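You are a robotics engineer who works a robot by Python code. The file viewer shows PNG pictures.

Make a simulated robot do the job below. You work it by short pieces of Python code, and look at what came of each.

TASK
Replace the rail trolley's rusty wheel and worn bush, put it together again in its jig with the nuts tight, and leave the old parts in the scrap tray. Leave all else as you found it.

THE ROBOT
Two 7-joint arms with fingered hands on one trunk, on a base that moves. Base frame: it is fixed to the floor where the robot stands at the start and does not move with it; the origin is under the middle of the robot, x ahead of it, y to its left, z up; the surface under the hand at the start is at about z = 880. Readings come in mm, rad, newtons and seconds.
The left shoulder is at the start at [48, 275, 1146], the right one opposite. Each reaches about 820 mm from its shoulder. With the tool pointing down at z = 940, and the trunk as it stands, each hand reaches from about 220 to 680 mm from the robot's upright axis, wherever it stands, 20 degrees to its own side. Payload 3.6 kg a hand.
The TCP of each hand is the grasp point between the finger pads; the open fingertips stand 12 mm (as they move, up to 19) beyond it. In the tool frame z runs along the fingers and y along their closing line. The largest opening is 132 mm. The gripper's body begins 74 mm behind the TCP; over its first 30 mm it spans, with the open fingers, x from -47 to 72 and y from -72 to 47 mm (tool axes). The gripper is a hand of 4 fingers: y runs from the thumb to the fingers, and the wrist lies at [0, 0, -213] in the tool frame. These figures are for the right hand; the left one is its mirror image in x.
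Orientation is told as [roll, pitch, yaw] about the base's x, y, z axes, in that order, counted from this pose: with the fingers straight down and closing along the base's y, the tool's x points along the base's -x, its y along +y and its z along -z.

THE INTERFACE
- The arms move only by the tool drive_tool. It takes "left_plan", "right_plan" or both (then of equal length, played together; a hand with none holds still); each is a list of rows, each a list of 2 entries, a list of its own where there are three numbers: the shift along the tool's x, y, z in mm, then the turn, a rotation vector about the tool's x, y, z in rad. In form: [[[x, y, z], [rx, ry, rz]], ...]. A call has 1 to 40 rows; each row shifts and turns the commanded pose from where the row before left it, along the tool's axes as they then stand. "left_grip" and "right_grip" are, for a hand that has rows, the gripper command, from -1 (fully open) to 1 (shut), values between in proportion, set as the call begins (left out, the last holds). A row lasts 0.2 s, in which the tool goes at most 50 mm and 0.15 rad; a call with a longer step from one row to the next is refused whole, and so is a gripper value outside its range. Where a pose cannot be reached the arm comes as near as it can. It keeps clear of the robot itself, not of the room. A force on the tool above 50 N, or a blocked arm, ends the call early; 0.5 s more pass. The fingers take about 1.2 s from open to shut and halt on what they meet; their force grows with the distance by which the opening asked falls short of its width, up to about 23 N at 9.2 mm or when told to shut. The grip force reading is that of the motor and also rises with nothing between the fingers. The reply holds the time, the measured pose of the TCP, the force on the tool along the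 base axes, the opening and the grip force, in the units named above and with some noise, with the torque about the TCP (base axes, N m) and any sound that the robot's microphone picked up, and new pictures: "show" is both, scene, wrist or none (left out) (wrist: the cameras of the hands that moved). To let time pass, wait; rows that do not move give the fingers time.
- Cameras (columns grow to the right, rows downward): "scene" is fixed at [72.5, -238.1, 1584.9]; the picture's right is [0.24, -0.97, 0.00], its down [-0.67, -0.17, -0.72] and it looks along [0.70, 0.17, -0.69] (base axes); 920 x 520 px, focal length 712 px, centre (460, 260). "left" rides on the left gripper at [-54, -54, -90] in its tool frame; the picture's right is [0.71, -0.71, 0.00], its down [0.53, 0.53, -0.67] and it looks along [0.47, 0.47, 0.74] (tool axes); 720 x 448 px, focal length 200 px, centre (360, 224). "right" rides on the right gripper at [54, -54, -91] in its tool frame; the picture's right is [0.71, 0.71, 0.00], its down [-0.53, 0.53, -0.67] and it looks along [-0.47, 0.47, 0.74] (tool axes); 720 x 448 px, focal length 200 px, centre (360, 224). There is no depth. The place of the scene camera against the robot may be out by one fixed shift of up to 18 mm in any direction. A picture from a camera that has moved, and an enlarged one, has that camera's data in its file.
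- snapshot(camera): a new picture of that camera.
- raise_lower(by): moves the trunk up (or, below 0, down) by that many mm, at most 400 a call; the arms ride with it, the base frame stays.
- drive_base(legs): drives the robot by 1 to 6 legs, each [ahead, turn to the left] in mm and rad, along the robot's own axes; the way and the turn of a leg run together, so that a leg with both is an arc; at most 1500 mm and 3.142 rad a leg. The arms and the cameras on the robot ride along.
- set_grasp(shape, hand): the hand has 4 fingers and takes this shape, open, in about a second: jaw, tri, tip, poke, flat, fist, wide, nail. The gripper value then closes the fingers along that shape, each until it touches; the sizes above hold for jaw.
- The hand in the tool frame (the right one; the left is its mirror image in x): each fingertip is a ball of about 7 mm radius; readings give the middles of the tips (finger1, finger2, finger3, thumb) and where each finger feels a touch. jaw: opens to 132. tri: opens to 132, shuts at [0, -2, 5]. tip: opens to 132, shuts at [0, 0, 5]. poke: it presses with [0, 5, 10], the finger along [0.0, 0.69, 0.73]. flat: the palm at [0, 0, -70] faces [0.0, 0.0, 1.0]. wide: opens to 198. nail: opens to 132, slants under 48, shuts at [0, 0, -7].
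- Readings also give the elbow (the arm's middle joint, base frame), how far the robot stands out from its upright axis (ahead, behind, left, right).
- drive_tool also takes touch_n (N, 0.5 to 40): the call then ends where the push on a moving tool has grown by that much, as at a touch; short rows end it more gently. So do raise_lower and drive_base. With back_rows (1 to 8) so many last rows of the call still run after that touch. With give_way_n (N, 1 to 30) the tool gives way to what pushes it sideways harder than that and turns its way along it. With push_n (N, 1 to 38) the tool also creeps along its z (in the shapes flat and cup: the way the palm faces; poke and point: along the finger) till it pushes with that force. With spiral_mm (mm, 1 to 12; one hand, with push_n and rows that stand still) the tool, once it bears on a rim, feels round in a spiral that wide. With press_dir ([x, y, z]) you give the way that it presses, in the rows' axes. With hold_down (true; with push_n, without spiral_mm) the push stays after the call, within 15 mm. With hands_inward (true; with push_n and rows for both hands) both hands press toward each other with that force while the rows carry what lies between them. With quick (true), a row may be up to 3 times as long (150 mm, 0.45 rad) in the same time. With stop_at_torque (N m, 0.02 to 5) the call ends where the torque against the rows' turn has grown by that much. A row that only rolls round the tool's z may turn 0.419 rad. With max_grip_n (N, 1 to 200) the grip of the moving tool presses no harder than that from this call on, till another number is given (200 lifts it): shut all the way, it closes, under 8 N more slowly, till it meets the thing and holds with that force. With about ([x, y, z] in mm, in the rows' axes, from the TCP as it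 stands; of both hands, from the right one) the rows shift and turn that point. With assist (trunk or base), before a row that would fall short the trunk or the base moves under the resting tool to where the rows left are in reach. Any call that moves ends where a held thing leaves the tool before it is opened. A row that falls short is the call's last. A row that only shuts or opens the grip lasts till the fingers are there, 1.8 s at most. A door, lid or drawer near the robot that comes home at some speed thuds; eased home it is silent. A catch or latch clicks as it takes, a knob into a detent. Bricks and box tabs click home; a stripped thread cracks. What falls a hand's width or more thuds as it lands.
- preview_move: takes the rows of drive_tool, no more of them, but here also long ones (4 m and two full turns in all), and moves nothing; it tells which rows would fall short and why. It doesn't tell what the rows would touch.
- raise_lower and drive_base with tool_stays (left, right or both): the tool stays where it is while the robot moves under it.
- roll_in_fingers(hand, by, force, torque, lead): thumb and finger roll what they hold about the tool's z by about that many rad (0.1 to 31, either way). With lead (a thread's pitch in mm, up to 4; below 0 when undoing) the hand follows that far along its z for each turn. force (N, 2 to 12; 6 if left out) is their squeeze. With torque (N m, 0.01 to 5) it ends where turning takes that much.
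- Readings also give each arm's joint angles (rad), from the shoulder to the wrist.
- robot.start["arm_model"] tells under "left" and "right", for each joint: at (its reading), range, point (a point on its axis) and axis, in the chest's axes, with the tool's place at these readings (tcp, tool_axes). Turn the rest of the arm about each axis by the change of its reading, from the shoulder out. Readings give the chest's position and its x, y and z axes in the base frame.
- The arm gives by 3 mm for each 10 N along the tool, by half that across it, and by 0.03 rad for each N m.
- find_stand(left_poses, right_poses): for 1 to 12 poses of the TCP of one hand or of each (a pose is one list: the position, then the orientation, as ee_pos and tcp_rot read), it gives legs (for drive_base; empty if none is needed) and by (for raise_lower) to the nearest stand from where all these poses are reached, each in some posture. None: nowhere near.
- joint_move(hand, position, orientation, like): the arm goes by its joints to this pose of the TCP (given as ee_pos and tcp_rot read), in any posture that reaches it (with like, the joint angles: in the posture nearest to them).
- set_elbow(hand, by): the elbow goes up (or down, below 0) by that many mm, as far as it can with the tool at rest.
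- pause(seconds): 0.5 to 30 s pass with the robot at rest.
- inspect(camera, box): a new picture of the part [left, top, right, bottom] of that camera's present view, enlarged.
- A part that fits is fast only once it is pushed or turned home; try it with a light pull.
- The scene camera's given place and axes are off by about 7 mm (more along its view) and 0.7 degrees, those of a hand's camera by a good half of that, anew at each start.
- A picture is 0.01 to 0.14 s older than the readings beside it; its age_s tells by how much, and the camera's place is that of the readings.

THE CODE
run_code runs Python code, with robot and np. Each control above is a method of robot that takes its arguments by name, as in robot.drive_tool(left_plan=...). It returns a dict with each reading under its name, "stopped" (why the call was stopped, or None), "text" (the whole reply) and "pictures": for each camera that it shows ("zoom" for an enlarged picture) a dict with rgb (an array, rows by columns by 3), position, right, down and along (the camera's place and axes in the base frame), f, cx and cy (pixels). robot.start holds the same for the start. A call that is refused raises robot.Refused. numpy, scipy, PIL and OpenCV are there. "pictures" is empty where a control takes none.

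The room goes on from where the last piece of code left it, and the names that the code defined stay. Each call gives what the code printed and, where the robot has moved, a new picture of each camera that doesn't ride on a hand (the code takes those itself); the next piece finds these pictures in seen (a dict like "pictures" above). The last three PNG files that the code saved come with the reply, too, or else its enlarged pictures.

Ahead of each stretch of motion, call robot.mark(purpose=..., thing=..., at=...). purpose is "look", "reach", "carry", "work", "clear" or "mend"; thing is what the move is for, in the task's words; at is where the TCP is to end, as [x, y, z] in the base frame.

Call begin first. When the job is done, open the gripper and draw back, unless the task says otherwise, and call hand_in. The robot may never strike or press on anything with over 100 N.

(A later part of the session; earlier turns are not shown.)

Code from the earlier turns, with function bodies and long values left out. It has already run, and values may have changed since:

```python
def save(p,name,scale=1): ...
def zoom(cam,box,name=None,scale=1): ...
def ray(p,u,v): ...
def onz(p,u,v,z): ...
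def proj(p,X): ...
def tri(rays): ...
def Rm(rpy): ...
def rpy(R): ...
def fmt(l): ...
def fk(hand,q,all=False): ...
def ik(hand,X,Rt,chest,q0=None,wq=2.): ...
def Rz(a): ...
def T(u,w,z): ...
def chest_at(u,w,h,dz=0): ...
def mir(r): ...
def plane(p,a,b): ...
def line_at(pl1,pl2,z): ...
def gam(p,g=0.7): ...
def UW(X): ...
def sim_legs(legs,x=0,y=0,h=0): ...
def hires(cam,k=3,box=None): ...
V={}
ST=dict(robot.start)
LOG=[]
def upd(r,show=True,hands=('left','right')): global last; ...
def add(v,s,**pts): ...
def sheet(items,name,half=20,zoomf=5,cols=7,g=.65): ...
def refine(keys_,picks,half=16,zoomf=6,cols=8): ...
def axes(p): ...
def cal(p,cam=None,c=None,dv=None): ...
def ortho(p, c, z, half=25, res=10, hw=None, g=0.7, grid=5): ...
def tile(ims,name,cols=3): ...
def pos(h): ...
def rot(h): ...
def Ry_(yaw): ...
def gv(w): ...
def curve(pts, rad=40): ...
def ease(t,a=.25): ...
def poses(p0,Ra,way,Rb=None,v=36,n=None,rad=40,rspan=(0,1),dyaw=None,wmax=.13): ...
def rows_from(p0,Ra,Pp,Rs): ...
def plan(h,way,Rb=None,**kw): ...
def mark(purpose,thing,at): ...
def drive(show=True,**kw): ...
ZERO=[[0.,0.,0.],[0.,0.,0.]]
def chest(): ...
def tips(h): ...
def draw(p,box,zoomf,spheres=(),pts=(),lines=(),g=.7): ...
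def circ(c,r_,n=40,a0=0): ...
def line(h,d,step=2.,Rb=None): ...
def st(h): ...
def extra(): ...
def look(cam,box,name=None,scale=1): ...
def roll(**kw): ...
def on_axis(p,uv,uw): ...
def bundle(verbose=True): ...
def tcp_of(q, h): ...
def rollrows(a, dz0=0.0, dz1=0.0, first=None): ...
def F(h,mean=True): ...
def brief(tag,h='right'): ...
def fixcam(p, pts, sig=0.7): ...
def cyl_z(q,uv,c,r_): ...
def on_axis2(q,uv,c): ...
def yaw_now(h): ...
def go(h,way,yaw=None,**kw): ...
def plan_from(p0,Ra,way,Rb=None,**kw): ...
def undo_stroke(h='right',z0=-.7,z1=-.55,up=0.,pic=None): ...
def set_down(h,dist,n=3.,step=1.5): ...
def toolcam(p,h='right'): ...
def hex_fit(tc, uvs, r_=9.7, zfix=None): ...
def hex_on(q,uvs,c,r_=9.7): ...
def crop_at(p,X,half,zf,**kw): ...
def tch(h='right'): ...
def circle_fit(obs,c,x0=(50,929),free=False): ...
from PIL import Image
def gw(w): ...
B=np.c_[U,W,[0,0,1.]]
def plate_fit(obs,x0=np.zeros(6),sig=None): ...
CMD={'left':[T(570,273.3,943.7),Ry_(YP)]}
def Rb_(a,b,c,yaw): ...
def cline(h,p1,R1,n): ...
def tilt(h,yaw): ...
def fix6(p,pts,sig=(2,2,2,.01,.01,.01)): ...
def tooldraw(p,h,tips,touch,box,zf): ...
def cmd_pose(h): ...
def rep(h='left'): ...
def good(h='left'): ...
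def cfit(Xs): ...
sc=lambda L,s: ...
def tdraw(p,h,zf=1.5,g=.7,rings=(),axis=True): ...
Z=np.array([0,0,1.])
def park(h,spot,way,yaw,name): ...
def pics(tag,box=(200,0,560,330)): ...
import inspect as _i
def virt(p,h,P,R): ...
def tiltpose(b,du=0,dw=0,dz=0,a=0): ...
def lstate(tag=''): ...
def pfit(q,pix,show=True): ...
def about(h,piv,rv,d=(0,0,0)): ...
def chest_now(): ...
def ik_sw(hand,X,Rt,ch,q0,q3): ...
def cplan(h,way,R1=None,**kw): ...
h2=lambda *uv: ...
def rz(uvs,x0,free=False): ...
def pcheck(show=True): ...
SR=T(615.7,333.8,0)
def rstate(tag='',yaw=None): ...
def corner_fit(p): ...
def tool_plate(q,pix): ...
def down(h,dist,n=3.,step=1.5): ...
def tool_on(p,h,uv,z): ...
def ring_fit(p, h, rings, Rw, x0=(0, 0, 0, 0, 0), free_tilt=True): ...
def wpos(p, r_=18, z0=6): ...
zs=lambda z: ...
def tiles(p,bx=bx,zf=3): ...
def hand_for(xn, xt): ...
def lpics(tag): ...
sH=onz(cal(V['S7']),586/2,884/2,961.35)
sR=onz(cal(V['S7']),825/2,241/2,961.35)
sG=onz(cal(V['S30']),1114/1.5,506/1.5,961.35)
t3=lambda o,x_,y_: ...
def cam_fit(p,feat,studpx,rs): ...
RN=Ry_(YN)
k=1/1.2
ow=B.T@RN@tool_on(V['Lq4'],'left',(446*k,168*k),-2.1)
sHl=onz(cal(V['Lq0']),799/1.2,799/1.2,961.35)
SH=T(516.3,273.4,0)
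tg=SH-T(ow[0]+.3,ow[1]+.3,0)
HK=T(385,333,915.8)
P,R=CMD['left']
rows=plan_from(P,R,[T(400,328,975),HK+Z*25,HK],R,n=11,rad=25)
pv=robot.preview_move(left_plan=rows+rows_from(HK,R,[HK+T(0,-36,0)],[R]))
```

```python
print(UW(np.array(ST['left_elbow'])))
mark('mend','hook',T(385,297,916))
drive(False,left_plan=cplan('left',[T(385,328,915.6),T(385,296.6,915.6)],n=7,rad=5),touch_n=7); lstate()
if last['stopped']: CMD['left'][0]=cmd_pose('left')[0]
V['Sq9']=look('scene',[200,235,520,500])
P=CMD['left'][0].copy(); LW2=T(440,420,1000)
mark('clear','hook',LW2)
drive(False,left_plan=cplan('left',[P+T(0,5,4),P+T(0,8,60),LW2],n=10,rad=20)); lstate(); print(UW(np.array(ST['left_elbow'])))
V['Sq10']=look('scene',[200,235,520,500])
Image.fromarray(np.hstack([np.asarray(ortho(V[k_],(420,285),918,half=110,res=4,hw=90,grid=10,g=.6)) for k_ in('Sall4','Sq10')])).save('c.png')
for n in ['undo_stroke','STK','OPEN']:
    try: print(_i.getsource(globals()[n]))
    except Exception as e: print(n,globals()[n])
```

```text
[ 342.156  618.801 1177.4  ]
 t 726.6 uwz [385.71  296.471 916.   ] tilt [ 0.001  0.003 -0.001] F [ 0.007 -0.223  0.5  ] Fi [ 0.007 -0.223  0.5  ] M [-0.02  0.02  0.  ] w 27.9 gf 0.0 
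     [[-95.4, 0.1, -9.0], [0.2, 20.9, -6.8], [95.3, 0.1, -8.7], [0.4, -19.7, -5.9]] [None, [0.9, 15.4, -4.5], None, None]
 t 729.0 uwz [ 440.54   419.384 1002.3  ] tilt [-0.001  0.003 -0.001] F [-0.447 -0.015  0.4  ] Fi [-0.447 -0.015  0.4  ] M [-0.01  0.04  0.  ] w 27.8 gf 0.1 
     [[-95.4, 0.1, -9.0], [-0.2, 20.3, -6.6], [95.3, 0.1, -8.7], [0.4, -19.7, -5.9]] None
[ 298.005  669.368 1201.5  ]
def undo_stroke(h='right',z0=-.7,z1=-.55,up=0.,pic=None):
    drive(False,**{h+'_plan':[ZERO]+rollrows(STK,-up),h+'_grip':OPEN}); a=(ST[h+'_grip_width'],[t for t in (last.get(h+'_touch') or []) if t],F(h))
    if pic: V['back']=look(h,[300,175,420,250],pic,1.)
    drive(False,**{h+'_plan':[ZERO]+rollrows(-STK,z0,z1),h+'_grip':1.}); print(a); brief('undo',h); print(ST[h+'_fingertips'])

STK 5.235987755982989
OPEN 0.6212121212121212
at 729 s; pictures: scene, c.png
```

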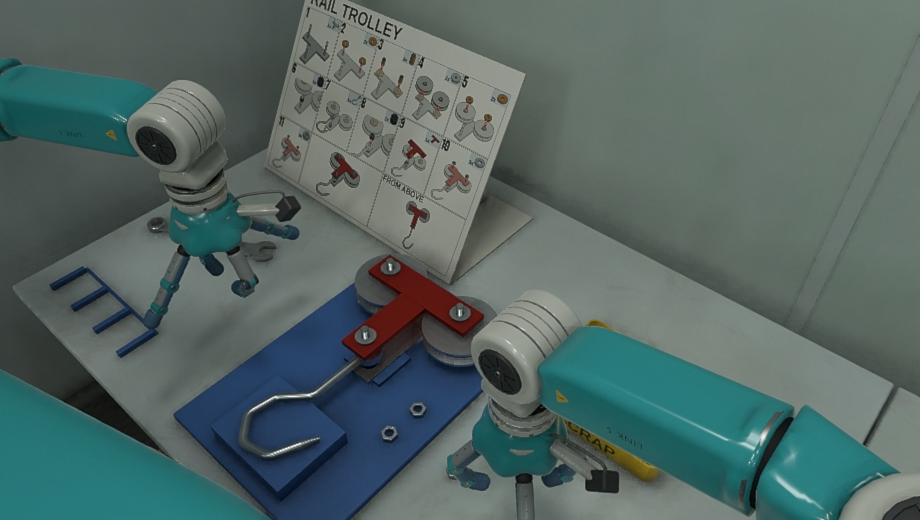

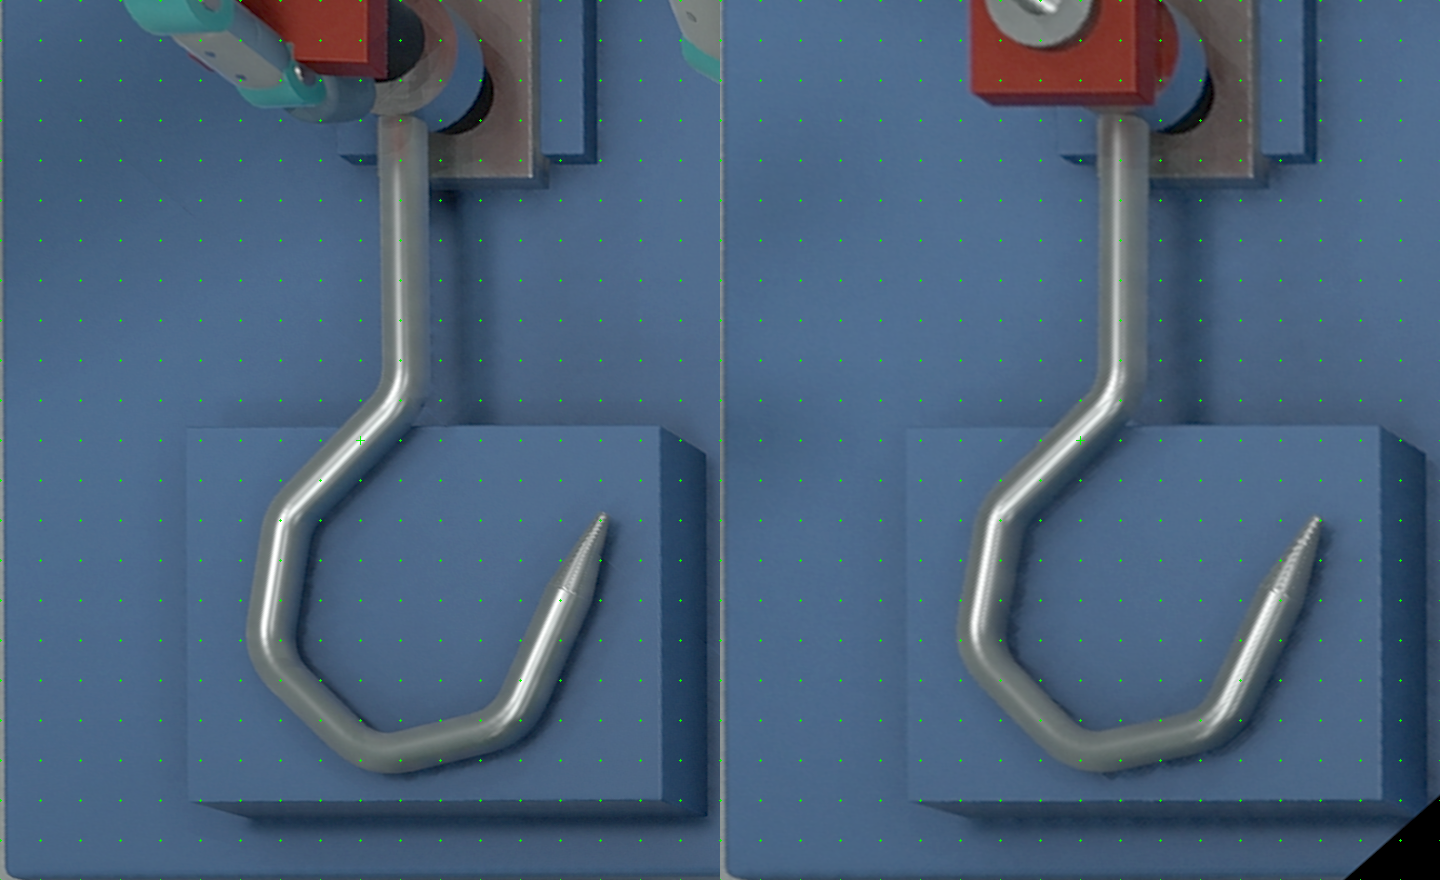

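```python
prev=None
for L in LOG:
    if 'right_ee_pos' in L and L['time_s']<378:
        key=(tuple(np.round(L['right_ee_pos'],0)),L['right_grip_width'])
        t=[x for x in (L.get('right_touch') or []) if x]
        if L['right_finger_force']>2 or L['stopped']:
            print(L['time_s'],L['right_shape'],np.round(UW(np.array(L['right_ee_pos'])),1).tolist(),'j7',L['right_joint angles'][6],'w',L['right_grip_width'],'gf',L['right_finger_force'],'Fz',L.get('right_mean force',L['right_force'])[2],'Mz',L['right_moment'][2],'tz',[x[2] for x in t],(L['stopped'] or '')[:110])
extra=set()
for L in LOG: extra|=set(L.keys())
print(extra)
print([ (L['time_s'],L[k_]) for L in LOG for k_ in L if 'sound' in k_ or 'hear' in k_])
```

```text
0.0 Fz 1.6 Mz -0.01 tz [0.0] stopped in row 11 (right hand): the force on the tool changed by as much as was asked; the commanded pose now 
18.4 nail [515.8, 272.5, 949.4] j7 2.203 w 15.6 gf 23.4 Fz 0.18 Mz 0.07 tz [0.3, -0.1] 
21.2 nail [516.7, 273.5, 952.8] j7 2.201 w 11.9 gf 23.1 Fz 0.58 Mz 0.05 tz [-1.9, -2.7] 
22.0 nail [516.8, 273.6, 952.8] j7 2.152 w 11.7 gf 23.0 Fz 1.2 Mz -0.04 tz [-2.3, -3.0] 
22.7 nail [516.8, 273.6, 952.9] j7 2.101 w 11.7 gf 23.2 Fz 1.5 Mz -0.03 tz [-1.5, -3.0] 
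23.4 nail [516.8, 273.6, 952.9] j7 2.058 w 11.7 gf 23.2 Fz 1.2 Mz -0.02 tz [-1.3, -2.8] 
24.0 nail [516.8, 273.6, 952.9] j7 2.005 w 11.7 gf 23.2 Fz 1.1 Mz -0.05 tz [-2.1, -3.0] 
24.6 nail [516.7, 273.7, 952.9] j7 1.962 w 11.7 gf 23.0 Fz 0.2 Mz -0.04 tz [-1.8, -2.4] 
25.3 nail [516.7, 273.7, 952.9] j7 1.908 w 11.7 gf 22.8 Fz 0.3 Mz -0.03 tz [-2.1, -3.6] 
95.8 nail [515.3, 274.0, 957.9] j7 -2.628 w 11.8 gf 23.3 Fz 2.0 Mz -0.02 tz [-2.2, -2.1] 
104.0 nail [515.8, 274.2, 958.1] j7 -2.625 w 10.8 gf 22.4 Fz 1.2 Mz 0.0 tz [-1.0, -2.3] 
112.7 nail [515.8, 273.4, 960.7] j7 -2.625 w 12.6 gf 23.2 Fz 0.1 Mz -0.03 tz [-1.9, -2.0] 
120.9 nail [515.5, 273.7, 961.9] j7 -2.625 w 10.2 gf 23.0 Fz 0.6 Mz 0.01 tz [-0.8, -0.5] 
129.3 nail [514.0, 273.5, 964.2] j7 -2.63 w 9.9 gf 23.5 Fz -0.75 Mz -0.01 tz [-0.4, -0.3] 
137.8 nail [515.8, 272.9, 958.4] j7 -2.627 w 12.0 gf 22.9 Fz 0.4 Mz 0.01 tz [-1.9, -4.2] 
139.0 nail [515.1, 273.6, 961.2] j7 -2.625 w 11.9 gf 23.2 Fz -0.27 Mz 0.02 tz [-2.3, -4.4] 
139.8 nail [514.8, 273.7, 969.9] j7 -2.623 w 11.9 gf 22.8 Fz -0.6 Mz -0.02 tz [-3.1, -3.7] 
145.9 nail [461.6, 180.2, 907.3] j7 0.323 w 12.0 gf 7.7 Fz -0.6 Mz -0.05 tz [-6.7, -7.3] 
147.0 nail [462.7, 182.4, 904.9] j7 0.321 w 12.1 gf 6.3 Fz 0.0 Mz -0.03 tz [-6.6, -6.7] 
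148.6 nail [462.2, 181.7, 901.3] j7 0.325 w 12.1 gf 6.5 Fz 2.8 Mz 0.0 tz [9.1, -5.8, 9.2, -6.6] stopped in row 5 (right hand): the force on the tool changed by as much as was asked; the commanded pose now l
150.2 nail [463.0, 182.2, 899.9] j7 0.326 w 12.1 gf 7.3 Fz 4.2 Mz 0.01 tz [9.0, -5.9, 8.1, -7.3] stopped in row 6 (right hand): the force on the tool changed by as much as was asked; the commanded pose now l
164.3 jaw [614.9, 212.0, 958.7] j7 2.4 w 34.0 gf 10.1 Fz -0.5 Mz 0.0 tz [2.6, 6.1] 
165.2 jaw [614.2, 212.7, 960.7] j7 2.4 w 25.5 gf 22.5 Fz 0.46 Mz 0.0 tz [7.1, 6.2, 5.6, 7.0] 
169.0 jaw [615.6, 215.9, 962.3] j7 -2.824 w 25.1 gf 23.4 Fz 3.8 Mz 0.0 tz [6.5, 5.7, 5.9, 6.3] 
176.8 jaw [615.6, 213.9, 961.8] j7 -2.82 w 12.3 gf 23.3 Fz 1.3 Mz -0.04 tz [12.3, 9.5, 12.4, 5.8] 
184.9 jaw [615.4, 214.4, 963.1] j7 -2.819 w 12.6 gf 23.5 Fz 0.1 Mz 0.0 tz [7.7, 4.5, 6.8, 4.4] 
193.1 jaw [614.9, 214.0, 964.2] j7 -2.82 w 14.2 gf 23.0 Fz -1.3 Mz 0.0 tz [4.4, 3.6, 4.9, 4.0] 
201.5 jaw [613.6, 213.2, 966.9] j7 -2.819 w 12.3 gf 16.0 Fz -0.5 Mz 0.02 tz [5.3, 3.8, 4.8, 4.2] 
209.9 jaw [616.1, 211.5, 967.9] j7 -2.826 w 13.1 gf 15.8 Fz -0.7 Mz -0.06 tz [4.1, 5.6, 5.4, 5.1] 
211.0 jaw [616.1, 213.7, 972.2] j7 -2.826 w 12.9 gf 16.9 Fz -0.8 Mz 0.02 tz [4.3, 5.3, 5.5, 5.8] 
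215.5 jaw [509.8, 182.3, 910.7] j7 -0.623 w 11.9 gf 16.0 Fz 0.1 Mz -0.01 tz [5.7, 5.2, 5.0, 5.0] 
217.3 jaw [509.6, 181.8, 903.9] j7 -0.625 w 13.0 gf 18.6 Fz 1.2 Mz -0.01 tz [4.7, 4.8, 6.0, 5.2] stopped in row 6 (right hand): the force on the tool changed by as much as was asked; the commanded pose now l
218.8 jaw [509.0, 182.0, 903.5] j7 -0.623 w 36.2 gf 17.6 Fz 1.39 Mz 0.01 tz [] 
233.4 jaw [616.7, 334.1, 970.2] j7 -2.697 w 9.5 gf 23.0 Fz 14.0 Mz -0.08 tz [8.9, 4.3, 7.5] 
238.7 jaw [614.2, 331.1, 961.8] j7 2.522 w 12.0 gf 6.3 Fz 2.03 Mz -0.03 tz [5.1, 8.2, 9.6, 4.9] 
241.9 jaw [614.5, 334.8, 969.2] j7 -2.686 w 11.7 gf 5.2 Fz 17.2 Mz -0.02 tz [6.4, 5.9] 
248.2 jaw [614.9, 332.8, 961.4] j7 2.531 w 19.1 gf 16.3 Fz 0.54 Mz 0.02 tz [11.9] 
249.8 jaw [614.2, 333.9, 966.6] j7 0.805 w 17.5 gf 4.5 Fz 13.2 Mz -0.04 tz [6.4] 
258.5 nail [615.0, 333.8, 954.1] j7 -2.752 w 10.7 gf 22.3 Fz 1.1 Mz -0.03 tz [-1.4, -2.1] 
266.2 nail [614.1, 334.8, 962.2] j7 -1.471 w 1.0 gf 0.0 Fz 11.2 Mz 0.04 tz [-1.4, -0.7] stopped in row 13 (right hand): the held thing left the tool; the commanded pose is now the measured one
274.0 nail [613.3, 335.3, 958.1] j7 -2.742 w 11.0 gf 23.4 Fz 2.2 Mz 0.03 tz [-1.3, -1.7] 
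282.5 nail [614.4, 334.3, 958.2] j7 -2.737 w 12.4 gf 22.9 Fz 0.8 Mz -0.01 tz [-1.6, -3.3] 
290.7 nail [615.5, 333.8, 957.7] j7 -2.742 w 11.5 gf 23.4 Fz -0.7 Mz 0.03 tz [-2.6, -4.8] 
299.0 nail [615.9, 332.2, 958.1] j7 -2.742 w 12.6 gf 22.4 Fz 1.1 Mz 0.04 tz [-2.2, -2.3] 
300.2 nail [615.8, 333.1, 963.1] j7 -2.74 w 0.0 gf 9.4 Fz 2.6 Mz -0.03 tz [] stopped in row 3 (right hand): the held thing left the tool; the commanded pose is now the measured one
306.4 jaw [615.9, 332.3, 963.2] j7 2.466 w 43.2 gf 6.5 Fz 0.02 Mz 0.02 tz [] 
308.4 jaw [616.1, 333.3, 963.1] j7 2.466 w 13.9 gf 19.8 Fz 0.36 Mz -0.01 tz [] 
310.2 jaw [615.2, 336.7, 966.2] j7 1.639 w 12.1 gf 13.9 Fz 12.7 Mz -0.03 tz [] 
317.1 nail [614.4, 332.3, 956.0] j7 2.159 w 13.3 gf 23.2 Fz 0.16 Mz 0.02 tz [-4.3, -5.9] 
320.3 nail [610.0, 338.7, 957.6] j7 0.501 w 10.0 gf 22.6 Fz -0.8 Mz -0.07 tz [-1.6, -1.5] 
325.8 nail [616.7, 333.7, 955.4] j7 2.194 w 14.1 gf 7.4 Fz 0.03 Mz 0.04 tz [-5.9, -7.8] 
327.0 nail [614.1, 331.6, 955.9] j7 1.702 w 14.0 gf 8.0 Fz 1.3 Mz -0.04 tz [-4.7, -4.5] 
334.4 tip [615.8, 332.2, 964.9] j7 2.171 w 13.0 gf 12.0 Fz 0.33 Mz 0.01 tz [4.8, 5.2] 
335.7 tip [614.6, 329.7, 965.2] j7 1.67 w 12.8 gf 11.8 Fz -0.9 Mz -0.03 tz [4.9, 5.4] 
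338.5 tri [614.6, 332.8, 964.2] j7 2.164 w 40.1 gf 3.4 Fz -0.18 Mz -0.02 tz [] 
340.4 tri [615.9, 331.8, 964.2] j7 2.162 w 14.5 gf 13.6 Fz 0.17 Mz 0.01 tz [4.5, 4.8, 5.3, 4.0] 
341.6 tri [615.0, 332.8, 964.5] j7 1.932 w 14.1 gf 14.3 Fz -0.3 Mz -0.1 tz [5.5, 4.4, 5.1, 3.4] stopped in row 4 (right hand): the torque grew by the amount asked; the commanded pose is now the measured one
343.1 tri [615.7, 332.8, 967.0] j7 1.929 w 12.9 gf 13.9 Fz 0.5 Mz 0.04 tz [4.4, 3.8, 3.9, 2.3] 
345.9 tri [615.0, 332.4, 964.2] j7 1.93 w 12.4 gf 13.2 Fz 0.15 Mz 0.01 tz [5.2, 4.7, 4.4, 4.9] 
347.2 tri [615.2, 333.0, 964.0] j7 1.522 w 12.1 gf 13.3 Fz -0.2 Mz 0.01 tz [4.8, 4.5, 5.3, 4.2] 
351.3 tri [613.1, 332.1, 967.6] j7 -2.745 w 10.3 gf 19.1 Fz 2.2 Mz -0.02 tz [7.0, 5.6, 4.3] 
357.5 tri [614.6, 332.8, 963.9] j7 2.318 w 12.2 gf 13.3 Fz 0.13 Mz 0.02 tz [4.6, 6.0, 4.2, 5.0] 
359.6 tri [615.6, 333.2, 963.8] j7 1.326 w 11.8 gf 19.0 Fz 0.4 Mz 0.01 tz [4.4, 4.3, 5.0, 5.1] 
361.7 tri [615.9, 332.6, 964.1] j7 0.319 w 11.2 gf 19.3 Fz -0.6 Mz 0.02 tz [4.7, 4.1, 5.0, 4.7] 
364.0 tri [617.1, 335.3, 963.6] j7 -0.679 w 11.8 gf 12.6 Fz 1.4 Mz 0.01 tz [4.7, 5.6, 4.9, 5.3] 
366.2 tri [615.4, 336.3, 963.2] j7 -1.684 w 11.7 gf 18.9 Fz -0.4 Mz -0.02 tz [4.3, 4.7, 5.4, 5.6] 
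368.3 tri [612.0, 339.1, 973.6] j7 -2.679 w 11.4 gf 17.7 Fz 6.5 Mz -0.03 tz [9.9] 
375.6 nail [616.3, 332.2, 952.1] j7 -0.056 w 14.3 gf 14.0 Fz 0.04 Mz -0.01 tz [-8.5, -7.6] 
376.9 nail [615.8, 333.3, 961.5] j7 -0.061 w 10.4 gf 14.2 Fz -0.3 Mz 0.01 tz [-9.0, -9.4] 
{'trunk travel left (down, up)', 'right_grip_width', 'stopped in row 3 (right hand)', 'stopped', 'stopped in row 6 (right hand)', 'chest axes', 'stops so far', 'right_ee_pos', 'right_finger_force', 'left_joint angles', 'right_mean force', 'right_force', 'right_moment', 'time_s', 'right_fingertips', 'stands out', 'stopped in row 16 (left hand)', 'left_fingertips', 'right_shape', 'strokes', 'stopped in row 4 (right hand)', 'left_grip_width', 'stopped in row 7 (right hand)', 'fingers rolled', 'right_joint angles', 'left_shape', 'left_moment', 'left_finger_force', 'stopped in row 5 (right hand)', 'robot x, y, heading', 'left_force', 'left_tcp_rot', 'chest position', "left joints allow a turn about the tool's z of", 'left_touch', 'text', 'stopped in row 4 (left hand)', 'left_mean force', 'stopped in row 11 (right hand)', 'left_ee_pos', 'stopped in row 13 (right hand)', 'right_touch', 'right_tcp_rot', "right joints allow a turn about the tool's z of", 'right_elbow', 'left_elbow', 'stopped in row 2 (left hand)'}
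[]
at 729 s; pictures: none, as the robot has not moved
```

```python
for L in LOG:
    if 17<L['time_s']<97:
        print(L['time_s'],L.get('right_shape'),np.round(UW(np.array(L['right_ee_pos'])),1).tolist(),'j7',L['right_joint angles'][6],'w',L['right_grip_width'],'gf',L['right_finger_force'],'M',L['right_moment'],L.get('strokes'),L.get('fingers rolled'),(L['stopped'] or '')[:110])
seen_=set()
for L in LOG:
    for line in L['text'].split('\n'):
        key=line.split(':')[0]
        if not key.startswith(('left_','right_','time_s','trunk','robot x','stands','chest','stops so','stopped in row')) and line not in seen_:
            seen_.add(line); print(L['time_s'],line[:300])
```

```text
18.4 nail [515.8, 272.5, 949.4] j7 2.203 w 15.6 gf 23.4 M [-0.01, -0.02, 0.07] None None 
19.9 nail [516.9, 273.6, 952.7] j7 2.201 w 24.8 gf 0.1 M [-0.04, 0.0, 0.03] None None 
21.2 nail [516.7, 273.5, 952.8] j7 2.201 w 11.9 gf 23.1 M [-0.04, 0.01, 0.05] None None 
22.0 nail [516.8, 273.6, 952.8] j7 2.152 w 11.7 gf 23.0 M [-0.01, -0.01, -0.04] None None 
22.7 nail [516.8, 273.6, 952.9] j7 2.101 w 11.7 gf 23.2 M [0.02, 0.01, -0.03] None None 
23.4 nail [516.8, 273.6, 952.9] j7 2.058 w 11.7 gf 23.2 M [0.01, -0.01, -0.02] None None 
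24.0 nail [516.8, 273.6, 952.9] j7 2.005 w 11.7 gf 23.2 M [-0.01, -0.03, -0.05] None None 
24.6 nail [516.7, 273.7, 952.9] j7 1.962 w 11.7 gf 23.0 M [0.05, -0.02, -0.04] None None 
25.3 nail [516.7, 273.7, 952.9] j7 1.908 w 11.7 gf 22.8 M [-0.05, 0.0, -0.03] None None 
87.5 nail [515.6, 272.5, 961.8] j7 -2.627 w 20.6 gf 0.1 M [0.0, 0.03, -0.02] 7 -17.104 
91.5 nail [515.7, 271.9, 956.7] j7 2.609 w 24.6 gf 0.1 M [-0.04, 0.0, -0.03] None None 
95.8 nail [515.3, 274.0, 957.9] j7 -2.628 w 11.8 gf 23.3 M [0.02, 0.01, -0.02] None None 
11.6 left joints allow a turn about the tool's z of: [4.363, -1.745]
11.6 right joints allow a turn about the tool's z of: [0.873, -5.061]
12.9 right joints allow a turn about the tool's z of: [1.571, -5.061]
15.7 right joints allow a turn about the tool's z of: [1.396, -5.236]
24.0 right joints allow a turn about the tool's z of: [1.047, -4.887]
87.5 fingers rolled: -17.104
87.5 strokes: 7
91.5 right joints allow a turn about the tool's z of: [0.349, -5.585]
95.8 right joints allow a turn about the tool's z of: [5.585, -0.349]
145.9 right joints allow a turn about the tool's z of: [2.618, -3.316]
161.3 right joints allow a turn about the tool's z of: [0.698, -5.411]
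164.3 right joints allow a turn about the tool's z of: [0.524, -5.411]
169.0 right joints allow a turn about the tool's z of: [5.76, -0.175]
215.5 right joints allow a turn about the tool's z of: [3.491, -2.269]
249.8 right joints allow a turn about the tool's z of: [2.269, -3.665]
255.1 right joints allow a turn about the tool's z of: [2.094, -3.84]
266.2 right joints allow a turn about the tool's z of: [4.538, -1.396]
310.2 right joints allow a turn about the tool's z of: [1.396, -4.538]
320.3 right joints allow a turn about the tool's z of: [2.443, -3.491]
327.0 right joints allow a turn about the tool's z of: [1.396, -4.712]
347.2 right joints allow a turn about the tool's z of: [1.571, -4.538]
356.0 right joints allow a turn about the tool's z of: [0.698, -5.236]
359.6 right joints allow a turn about the tool's z of: [1.745, -4.189]
364.0 right joints allow a turn about the tool's z of: [3.665, -2.269]
366.2 right joints allow a turn about the tool's z of: [4.712, -1.222]
373.1 right joints allow a turn about the tool's z of: [3.142, -2.967]
381.2 right joints allow a turn about the tool's z of: [2.793, -3.142]
389.9 left joints allow a turn about the tool's z of: [4.538, -1.571]
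389.9 right joints allow a turn about the tool's z of: [0.873, -5.236]
397.2 left joints allow a turn about the tool's z of: [4.363, -1.571]
400.5 left joints allow a turn about the tool's z of: [5.411, -0.698]
404.3 left joints allow a turn about the tool's z of: [5.411, -0.524]
456.4 left joints allow a turn about the tool's z of: [3.491, -2.967]
458.9 left joints allow a turn about the tool's z of: [3.491, -2.793]
468.9 left joints allow a turn about the tool's z of: [2.269, -3.665]
471.4 left joints allow a turn about the tool's z of: [2.269, -3.84]
480.4 left joints allow a turn about the tool's z of: [2.094, -3.84]
553.2 left joints allow a turn about the tool's z of: [2.443, -3.665]
558.9 left joints allow a turn about the tool's z of: [2.443, -3.491]
575.4 left joints allow a turn about the tool's z of: [2.793, -3.142]
591.3 right joints allow a turn about the tool's z of: [1.222, -4.712]
690.6 left joints allow a turn about the tool's z of: [2.443, -4.189]
718.2 left joints allow a turn about the tool's z of: [2.618, -3.491]
724.4 left joints allow a turn about the tool's z of: [2.967, -2.967]
at 729 s; pictures: none, as the robot has not moved
```

```python
for L in LOG:
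    if L.get('right_shape')=='nail' and L['right_finger_force']>2:
        f_=L['right_fingertips']; print(L['time_s'],'gf',L['right_finger_force'],'w',L['right_grip_width'],'idle',f_[0][0],f_[0][2],'|',f_[2][0],f_[2][2],' pinch',f_[1][1:],f_[3][1:])
V['Sn']=look('scene',[360,385,480,490])
V['Rn']=hires('right',4,(270,150,450,330))
Image.fromarray(np.hstack([np.asarray(ortho(V['Sn'],(462.4,184),899.3,half=15,res=16,grid=5,g=.6)),np.asarray(ortho(V['Sn'],(509.5,182),899.3,half=15,res=16,grid=5,g=.6)),np.asarray(ortho(V['S16'],(482.6,103.4),888.7,half=15,res=16,grid=5,g=.6))])).save('a.png')
draw(V['Rn'],(0,0,720,720),1.5,g=.6).save('b.png')
```

```text
18.4 gf 23.4 w 15.6 idle 80.9 2.5 | -81.3 0.7  pinch [15.8, -6.1] [-16.0, -6.2]
21.2 gf 23.1 w 11.9 idle 88.0 -2.1 | -91.4 -4.8  pinch [14.3, -7.5] [-11.8, -6.7]
22.0 gf 23.0 w 11.7 idle 80.8 2.7 | -80.6 2.7  pinch [14.3, -7.5] [-11.8, -6.7]
22.7 gf 23.2 w 11.7 idle 80.8 2.7 | -75.9 3.3  pinch [14.3, -7.5] [-11.8, -6.7]
23.4 gf 23.2 w 11.7 idle 80.8 2.7 | -74.9 3.8  pinch [14.3, -7.5] [-11.8, -6.7]
24.0 gf 23.2 w 11.7 idle 80.8 2.7 | -74.9 3.8  pinch [14.3, -7.5] [-11.8, -6.7]
24.6 gf 23.0 w 11.7 idle 80.8 2.7 | -74.9 3.8  pinch [14.3, -7.5] [-11.8, -6.7]
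25.3 gf 22.8 w 11.7 idle 80.8 2.7 | -74.9 3.8  pinch [14.3, -7.5] [-11.8, -6.7]
95.8 gf 23.3 w 11.8 idle 76.5 4.0 | -74.8 4.5  pinch [13.0, -7.0] [-13.7, -7.2]
104.0 gf 22.4 w 10.8 idle 74.5 4.5 | -74.7 3.9  pinch [12.6, -7.3] [-13.7, -7.9]
112.7 gf 23.2 w 12.6 idle 81.0 1.9 | -83.0 0.7  pinch [12.7, -8.0] [-13.2, -7.3]
120.9 gf 23.0 w 10.2 idle 76.3 4.3 | -76.2 3.5  pinch [12.5, -5.7] [-11.9, -5.8]
129.3 gf 23.5 w 9.9 idle 76.0 3.8 | -75.1 4.3  pinch [11.9, -5.7] [-12.4, -5.2]
137.8 gf 22.9 w 12.0 idle 74.8 4.2 | -76.7 4.2  pinch [11.8, -7.1] [-14.0, -6.5]
139.0 gf 23.2 w 11.9 idle 74.8 4.2 | -74.5 3.8  pinch [11.8, -7.1] [-14.0, -6.5]
139.8 gf 22.8 w 11.9 idle 74.8 4.2 | -74.5 3.8  pinch [11.8, -7.1] [-14.0, -6.5]
145.9 gf 7.7 w 12.0 idle 74.8 4.2 | -74.5 3.8  pinch [11.8, -7.1] [-14.2, -7.3]
147.0 gf 6.3 w 12.1 idle 74.8 4.2 | -74.5 3.8  pinch [11.8, -7.1] [-14.2, -7.3]
148.6 gf 6.5 w 12.1 idle 76.0 3.5 | -76.7 4.1  pinch [11.8, -7.1] [-14.2, -7.3]
150.2 gf 7.3 w 12.1 idle 76.0 3.5 | -76.6 2.5  pinch [11.8, -7.1] [-14.2, -7.3]
258.5 gf 22.3 w 10.7 idle 76.1 4.3 | -82.5 0.3  pinch [12.1, -5.9] [-13.2, -7.2]
274.0 gf 23.4 w 11.0 idle 84.1 -0.3 | -76.4 4.1  pinch [12.7, -5.5] [-11.6, -7.8]
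282.5 gf 22.9 w 12.4 idle 76.1 4.1 | -75.1 4.0  pinch [13.2, -7.1] [-12.4, -7.3]
290.7 gf 23.4 w 11.5 idle 75.9 2.6 | -75.9 3.9  pinch [12.2, -7.1] [-11.9, -7.5]
299.0 gf 22.4 w 12.6 idle 76.2 3.8 | -74.9 4.2  pinch [13.5, -6.8] [-13.1, -8.4]
300.2 gf 9.4 w 0.0 idle 95.3 -8.1 | -96.1 -7.0  pinch [4.7, -7.0] [-6.3, -6.8]
317.1 gf 23.2 w 13.3 idle 94.3 -7.2 | -94.3 -6.9  pinch [12.9, -7.4] [-11.4, -7.5]
320.3 gf 22.6 w 10.0 idle 83.9 0.2 | -84.3 0.2  pinch [11.1, -7.5] [-13.3, -7.4]
325.8 gf 7.4 w 14.1 idle 87.1 -2.8 | -88.0 -3.1  pinch [13.2, -7.3] [-13.2, -8.2]
327.0 gf 8.0 w 14.0 idle 74.4 3.9 | -76.0 3.2  pinch [14.4, -6.3] [-13.6, -6.8]
375.6 gf 14.0 w 14.3 idle 84.2 1.3 | -86.4 -2.1  pinch [12.0, -7.9] [-13.3, -8.6]
376.9 gf 14.2 w 10.4 idle 85.0 -0.3 | -75.5 4.0  pinch [7.7, -10.1] [-10.2, -8.8]
381.2 gf 5.8 w 9.5 idle 85.0 -0.3 | -75.5 4.0  pinch [8.9, -8.3] [-11.2, -7.4]
382.7 gf 6.6 w 9.5 idle 85.0 -0.3 | -75.5 4.0  pinch [8.9, -8.3] [-11.2, -7.4]
669.7 gf 5.3 w 30.2 idle 83.5 0.1 | -93.3 -7.5  pinch [20.3, -6.7] [-21.7, -7.1]
670.6 gf 3.0 w 29.9 idle 82.8 0.5 | -85.6 -1.5  pinch [20.3, -6.7] [-21.7, -7.1]
674.1 gf 3.1 w 29.9 idle 86.0 -0.5 | -88.0 -3.3  pinch [20.3, -6.7] [-21.7, -7.1]
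677.2 gf 3.2 w 29.7 idle 86.0 -0.5 | -88.0 -3.3  pinch [19.6, -6.9] [-22.6, -6.2]
at 729 s; pictures: a.png, b.png
```

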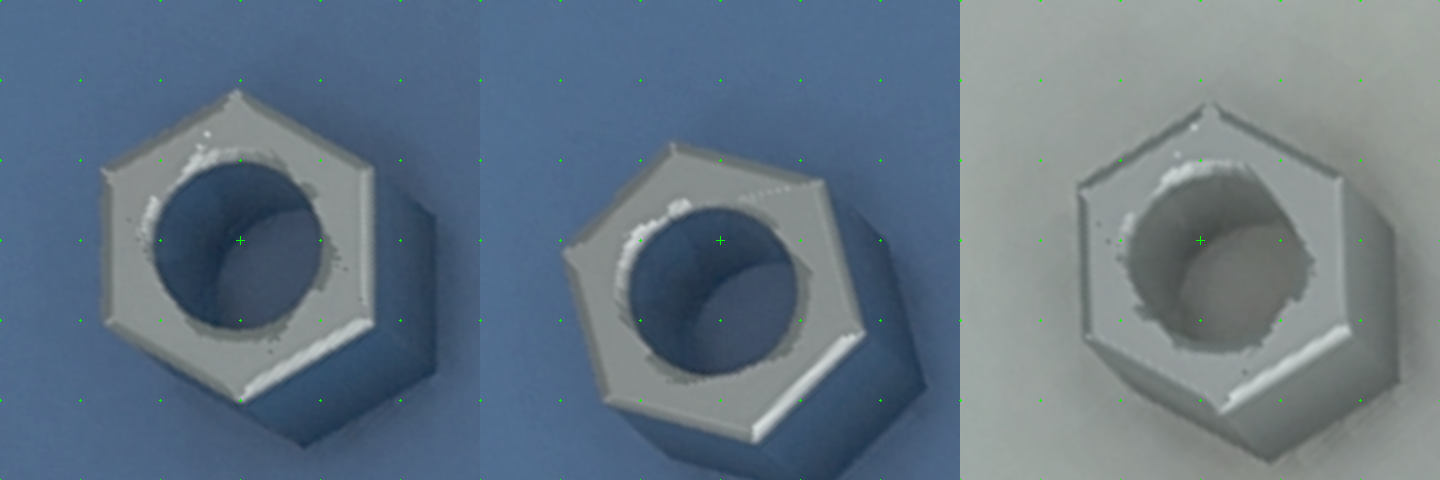

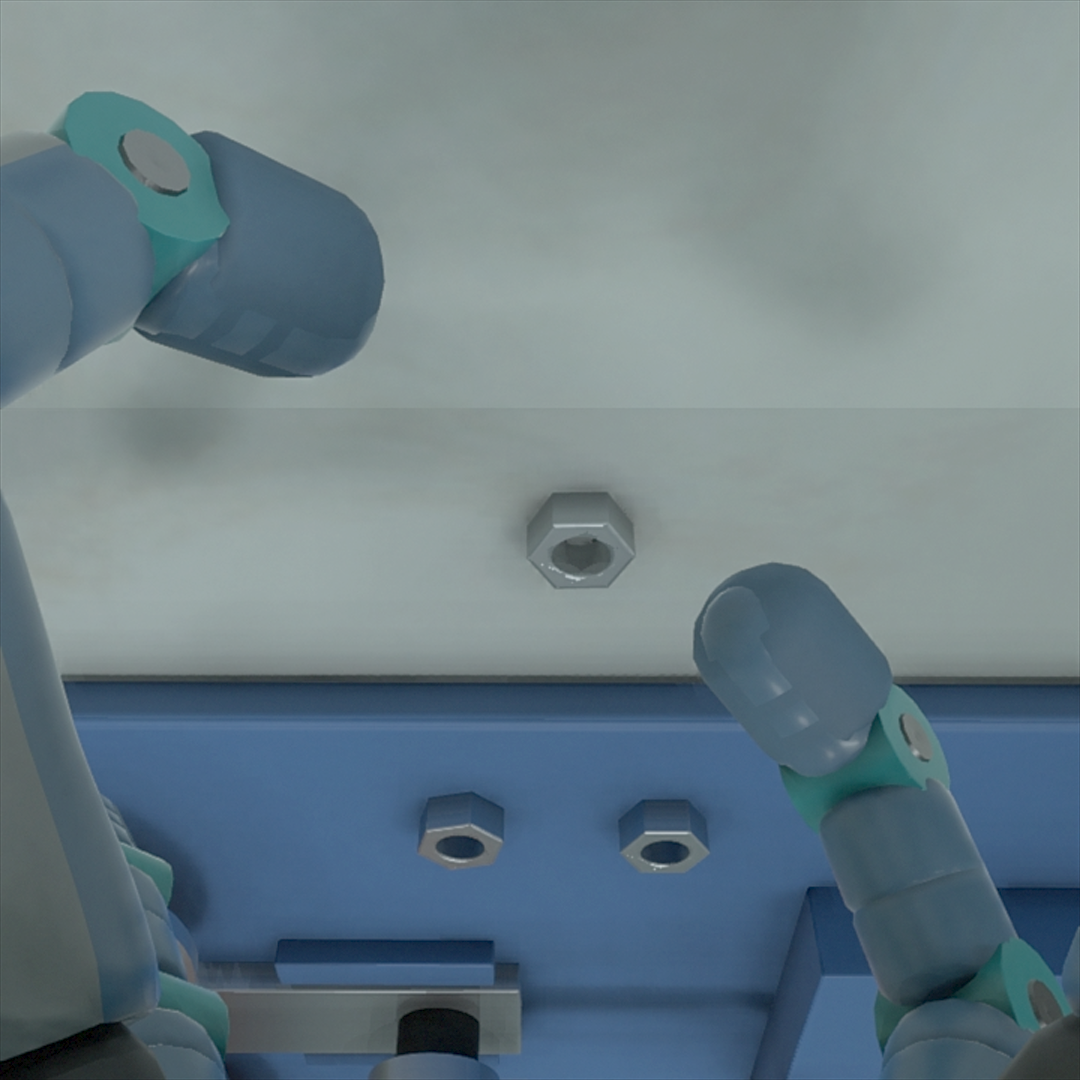

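```python
p=hires('scene',3,(300,100,700,400)); V['s_n0']=p
Image.fromarray((255*(p['rgb']/255.)**.75).astype(np.uint8)).save('a.png')
q=hires('right',2); V['r_n0']=q
Image.fromarray((255*(q['rgb']/255.)**.75).astype(np.uint8)).save('b.png')
print(UW(pos('right')), CMD['right'][0], ST['right_joint angles'])
print(last.keys())
```

```text
[487.153  26.814 943.7  ] [ 440.88  -210.698  945.   ] [1.581, 1.34, -1.456, 2.334, -1.436, 1.354, 2.346]
dict_keys(['stopped', 'text', 'time_s', 'left_ee_pos', 'left_tcp_rot', 'left_force', 'left_moment', 'left_grip_width', 'left_finger_force', 'left_shape', 'left_fingertips', 'left_joint angles', 'left_elbow', 'right_ee_pos', 'right_tcp_rot', 'right_force', 'right_moment', 'right_grip_width', 'right_finger_force', 'right_shape', 'right_fingertips', 'right_joint angles', 'right_elbow', "left joints allow a turn about the tool's z of", 'trunk travel left (down, up)', 'robot x, y, heading', 'stands out', 'chest position', 'chest axes', 'stops so far', 'pictures'])
at 729 s; pictures: a.png, b.png
```

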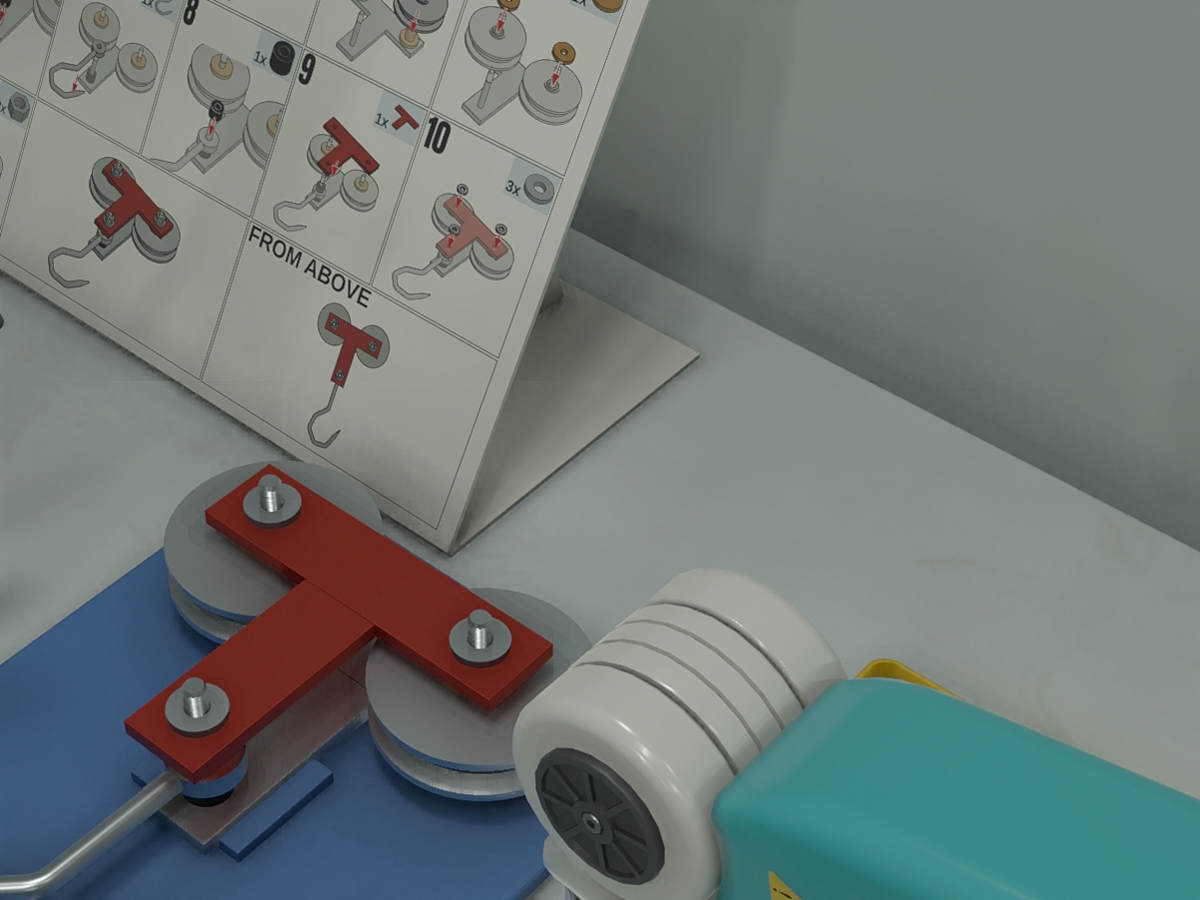

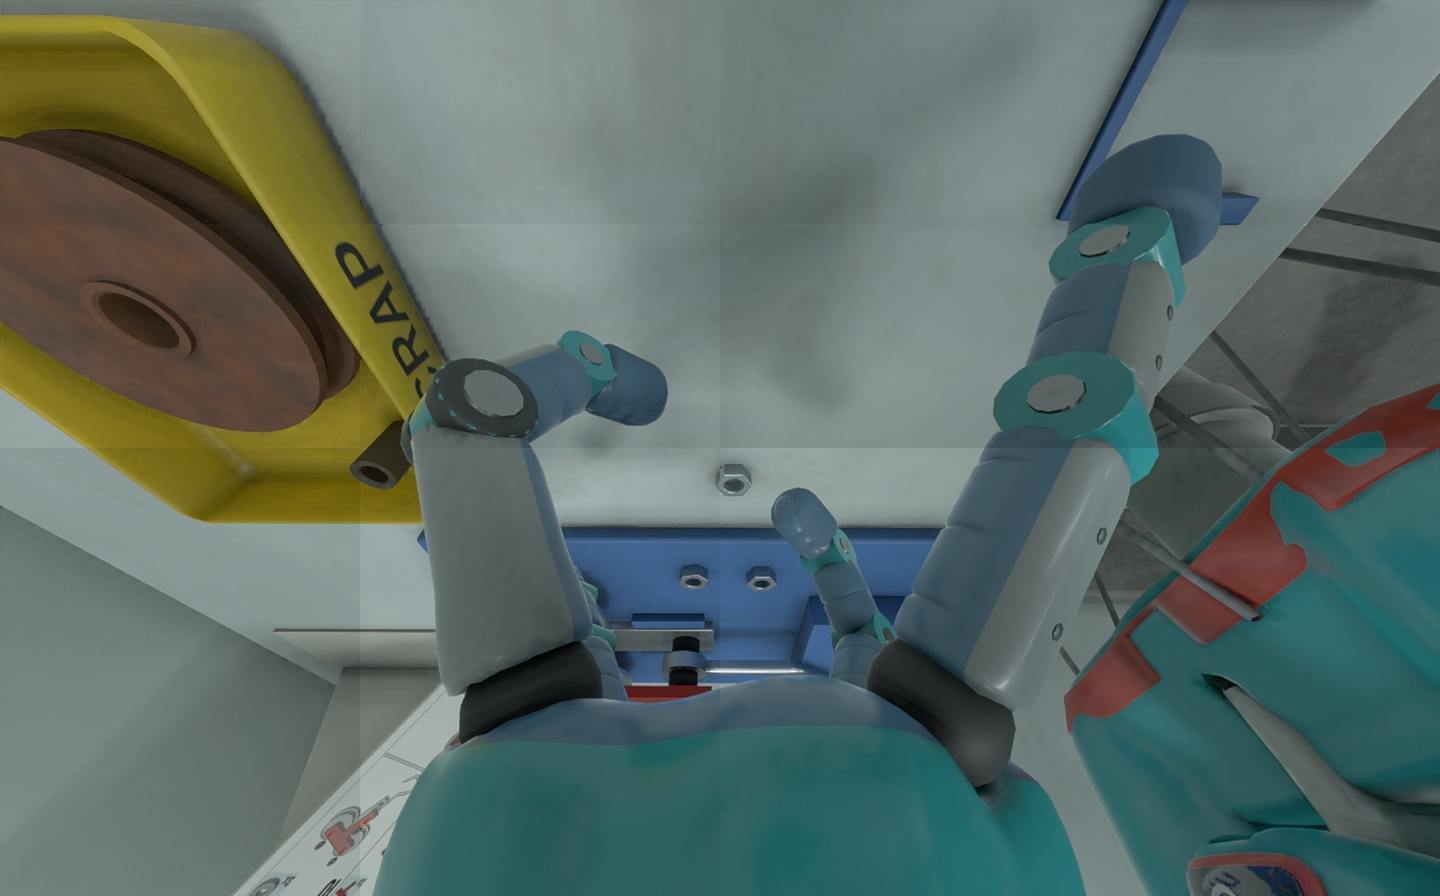

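```python
p=hires('scene',4,(130,0,530,300)); V['s_card']=p
Image.fromarray((255*(p['rgb']/255.)**.75).astype(np.uint8)).save('a.png')
q=look('right',[320,200,440,310]); V['r_n3']=q
Image.fromarray((255*(np.asarray(q['rgb'])/255.)**.75).astype(np.uint8)).save('b.png')
s=robot.snapshot(camera='scene')['pictures']['scene']
Image.fromarray((255*(np.asarray(s['rgb'])/255.)**.75).astype(np.uint8)).save('c.png')
```

```text
at 729 s; pictures: a.png, b.png, c.png
```

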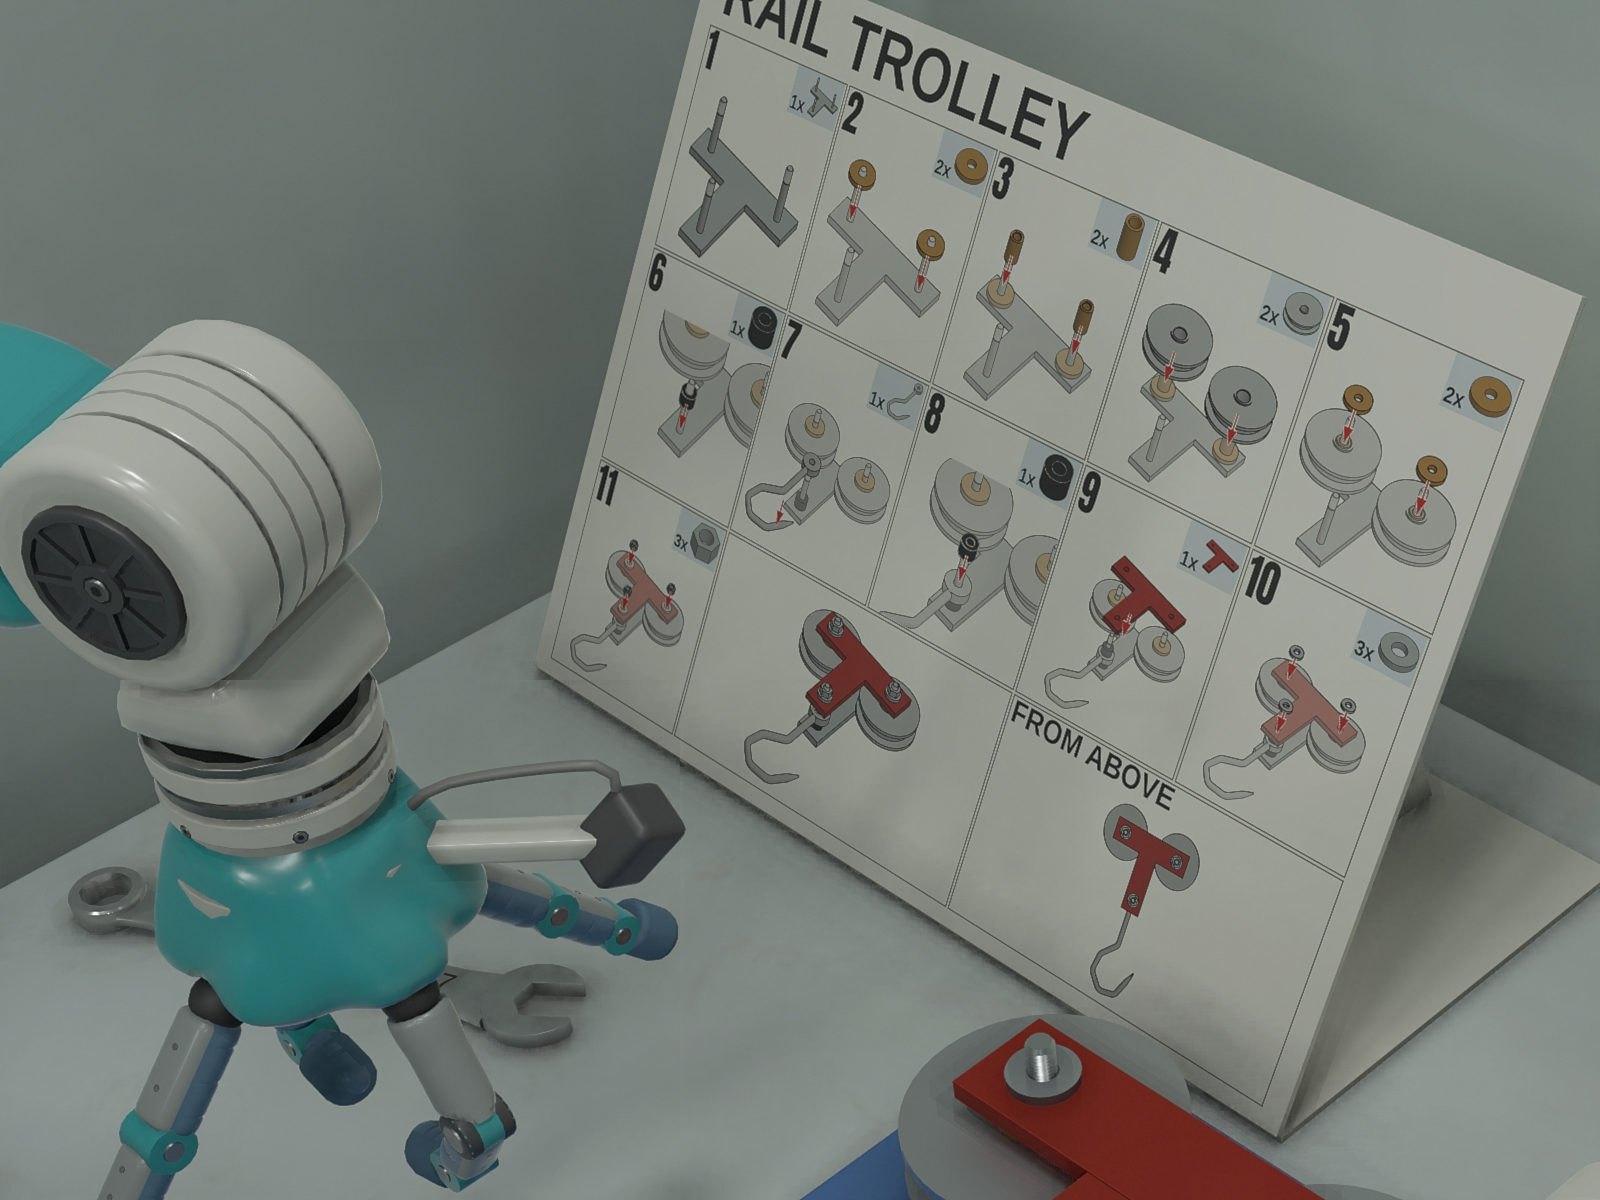

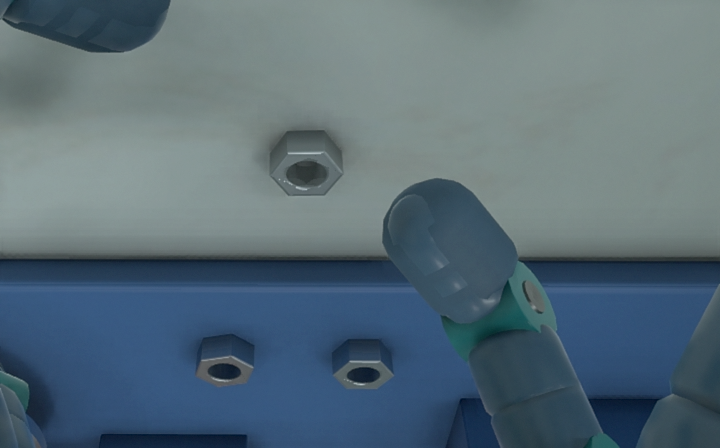

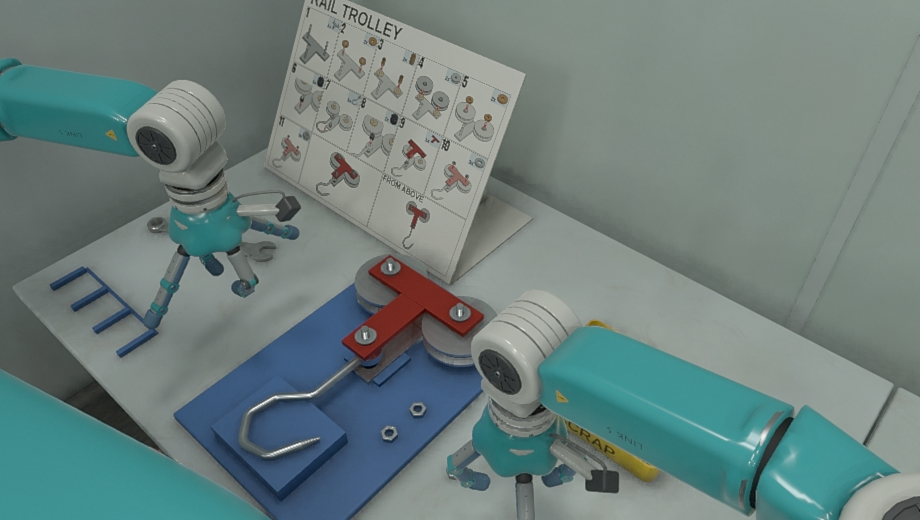

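```python
q=V['r_n3']; s=look('scene',[360,385,450,460]); V['s_n12']=s
ims=[ortho(q,(481.7,102.7),888.7,15,14),ortho(q,(462.1,184.1),899.3,15,14),ortho(q,(506.6,182),899.3,15,14)]
ims2=[None,ortho(s,(462.1,184.1),899.3,15,14),ortho(s,(506.6,182),899.3,15,14)]
out=Image.new('RGB',(420*3,840))
for i,im in enumerate(ims): out.paste(im,(420*i,0))
for i,im in enumerate(ims2):
    if im: out.paste(im,(420*i,420))
out.save('a.png')
print(UW(q['tcp']),UW(np.array(q['position'])))
print(UW(sH),UW(sR),UW(sG),UW(SH),UW(SR))
print(np.round(UW(cmd_pose('right')[0]),2))
```

```text
[487.153  26.814 943.7  ] [ 488.454  -51.091 1034.1  ]
[516.208 273.732 961.35 ] [615.647 333.988 961.35 ] [615.098 213.699 961.35 ] [516.3 273.4   0. ] [615.7 333.8   0. ]
[488.33  26.16 944.23]
at 729 s; pictures: scene, a.png
```

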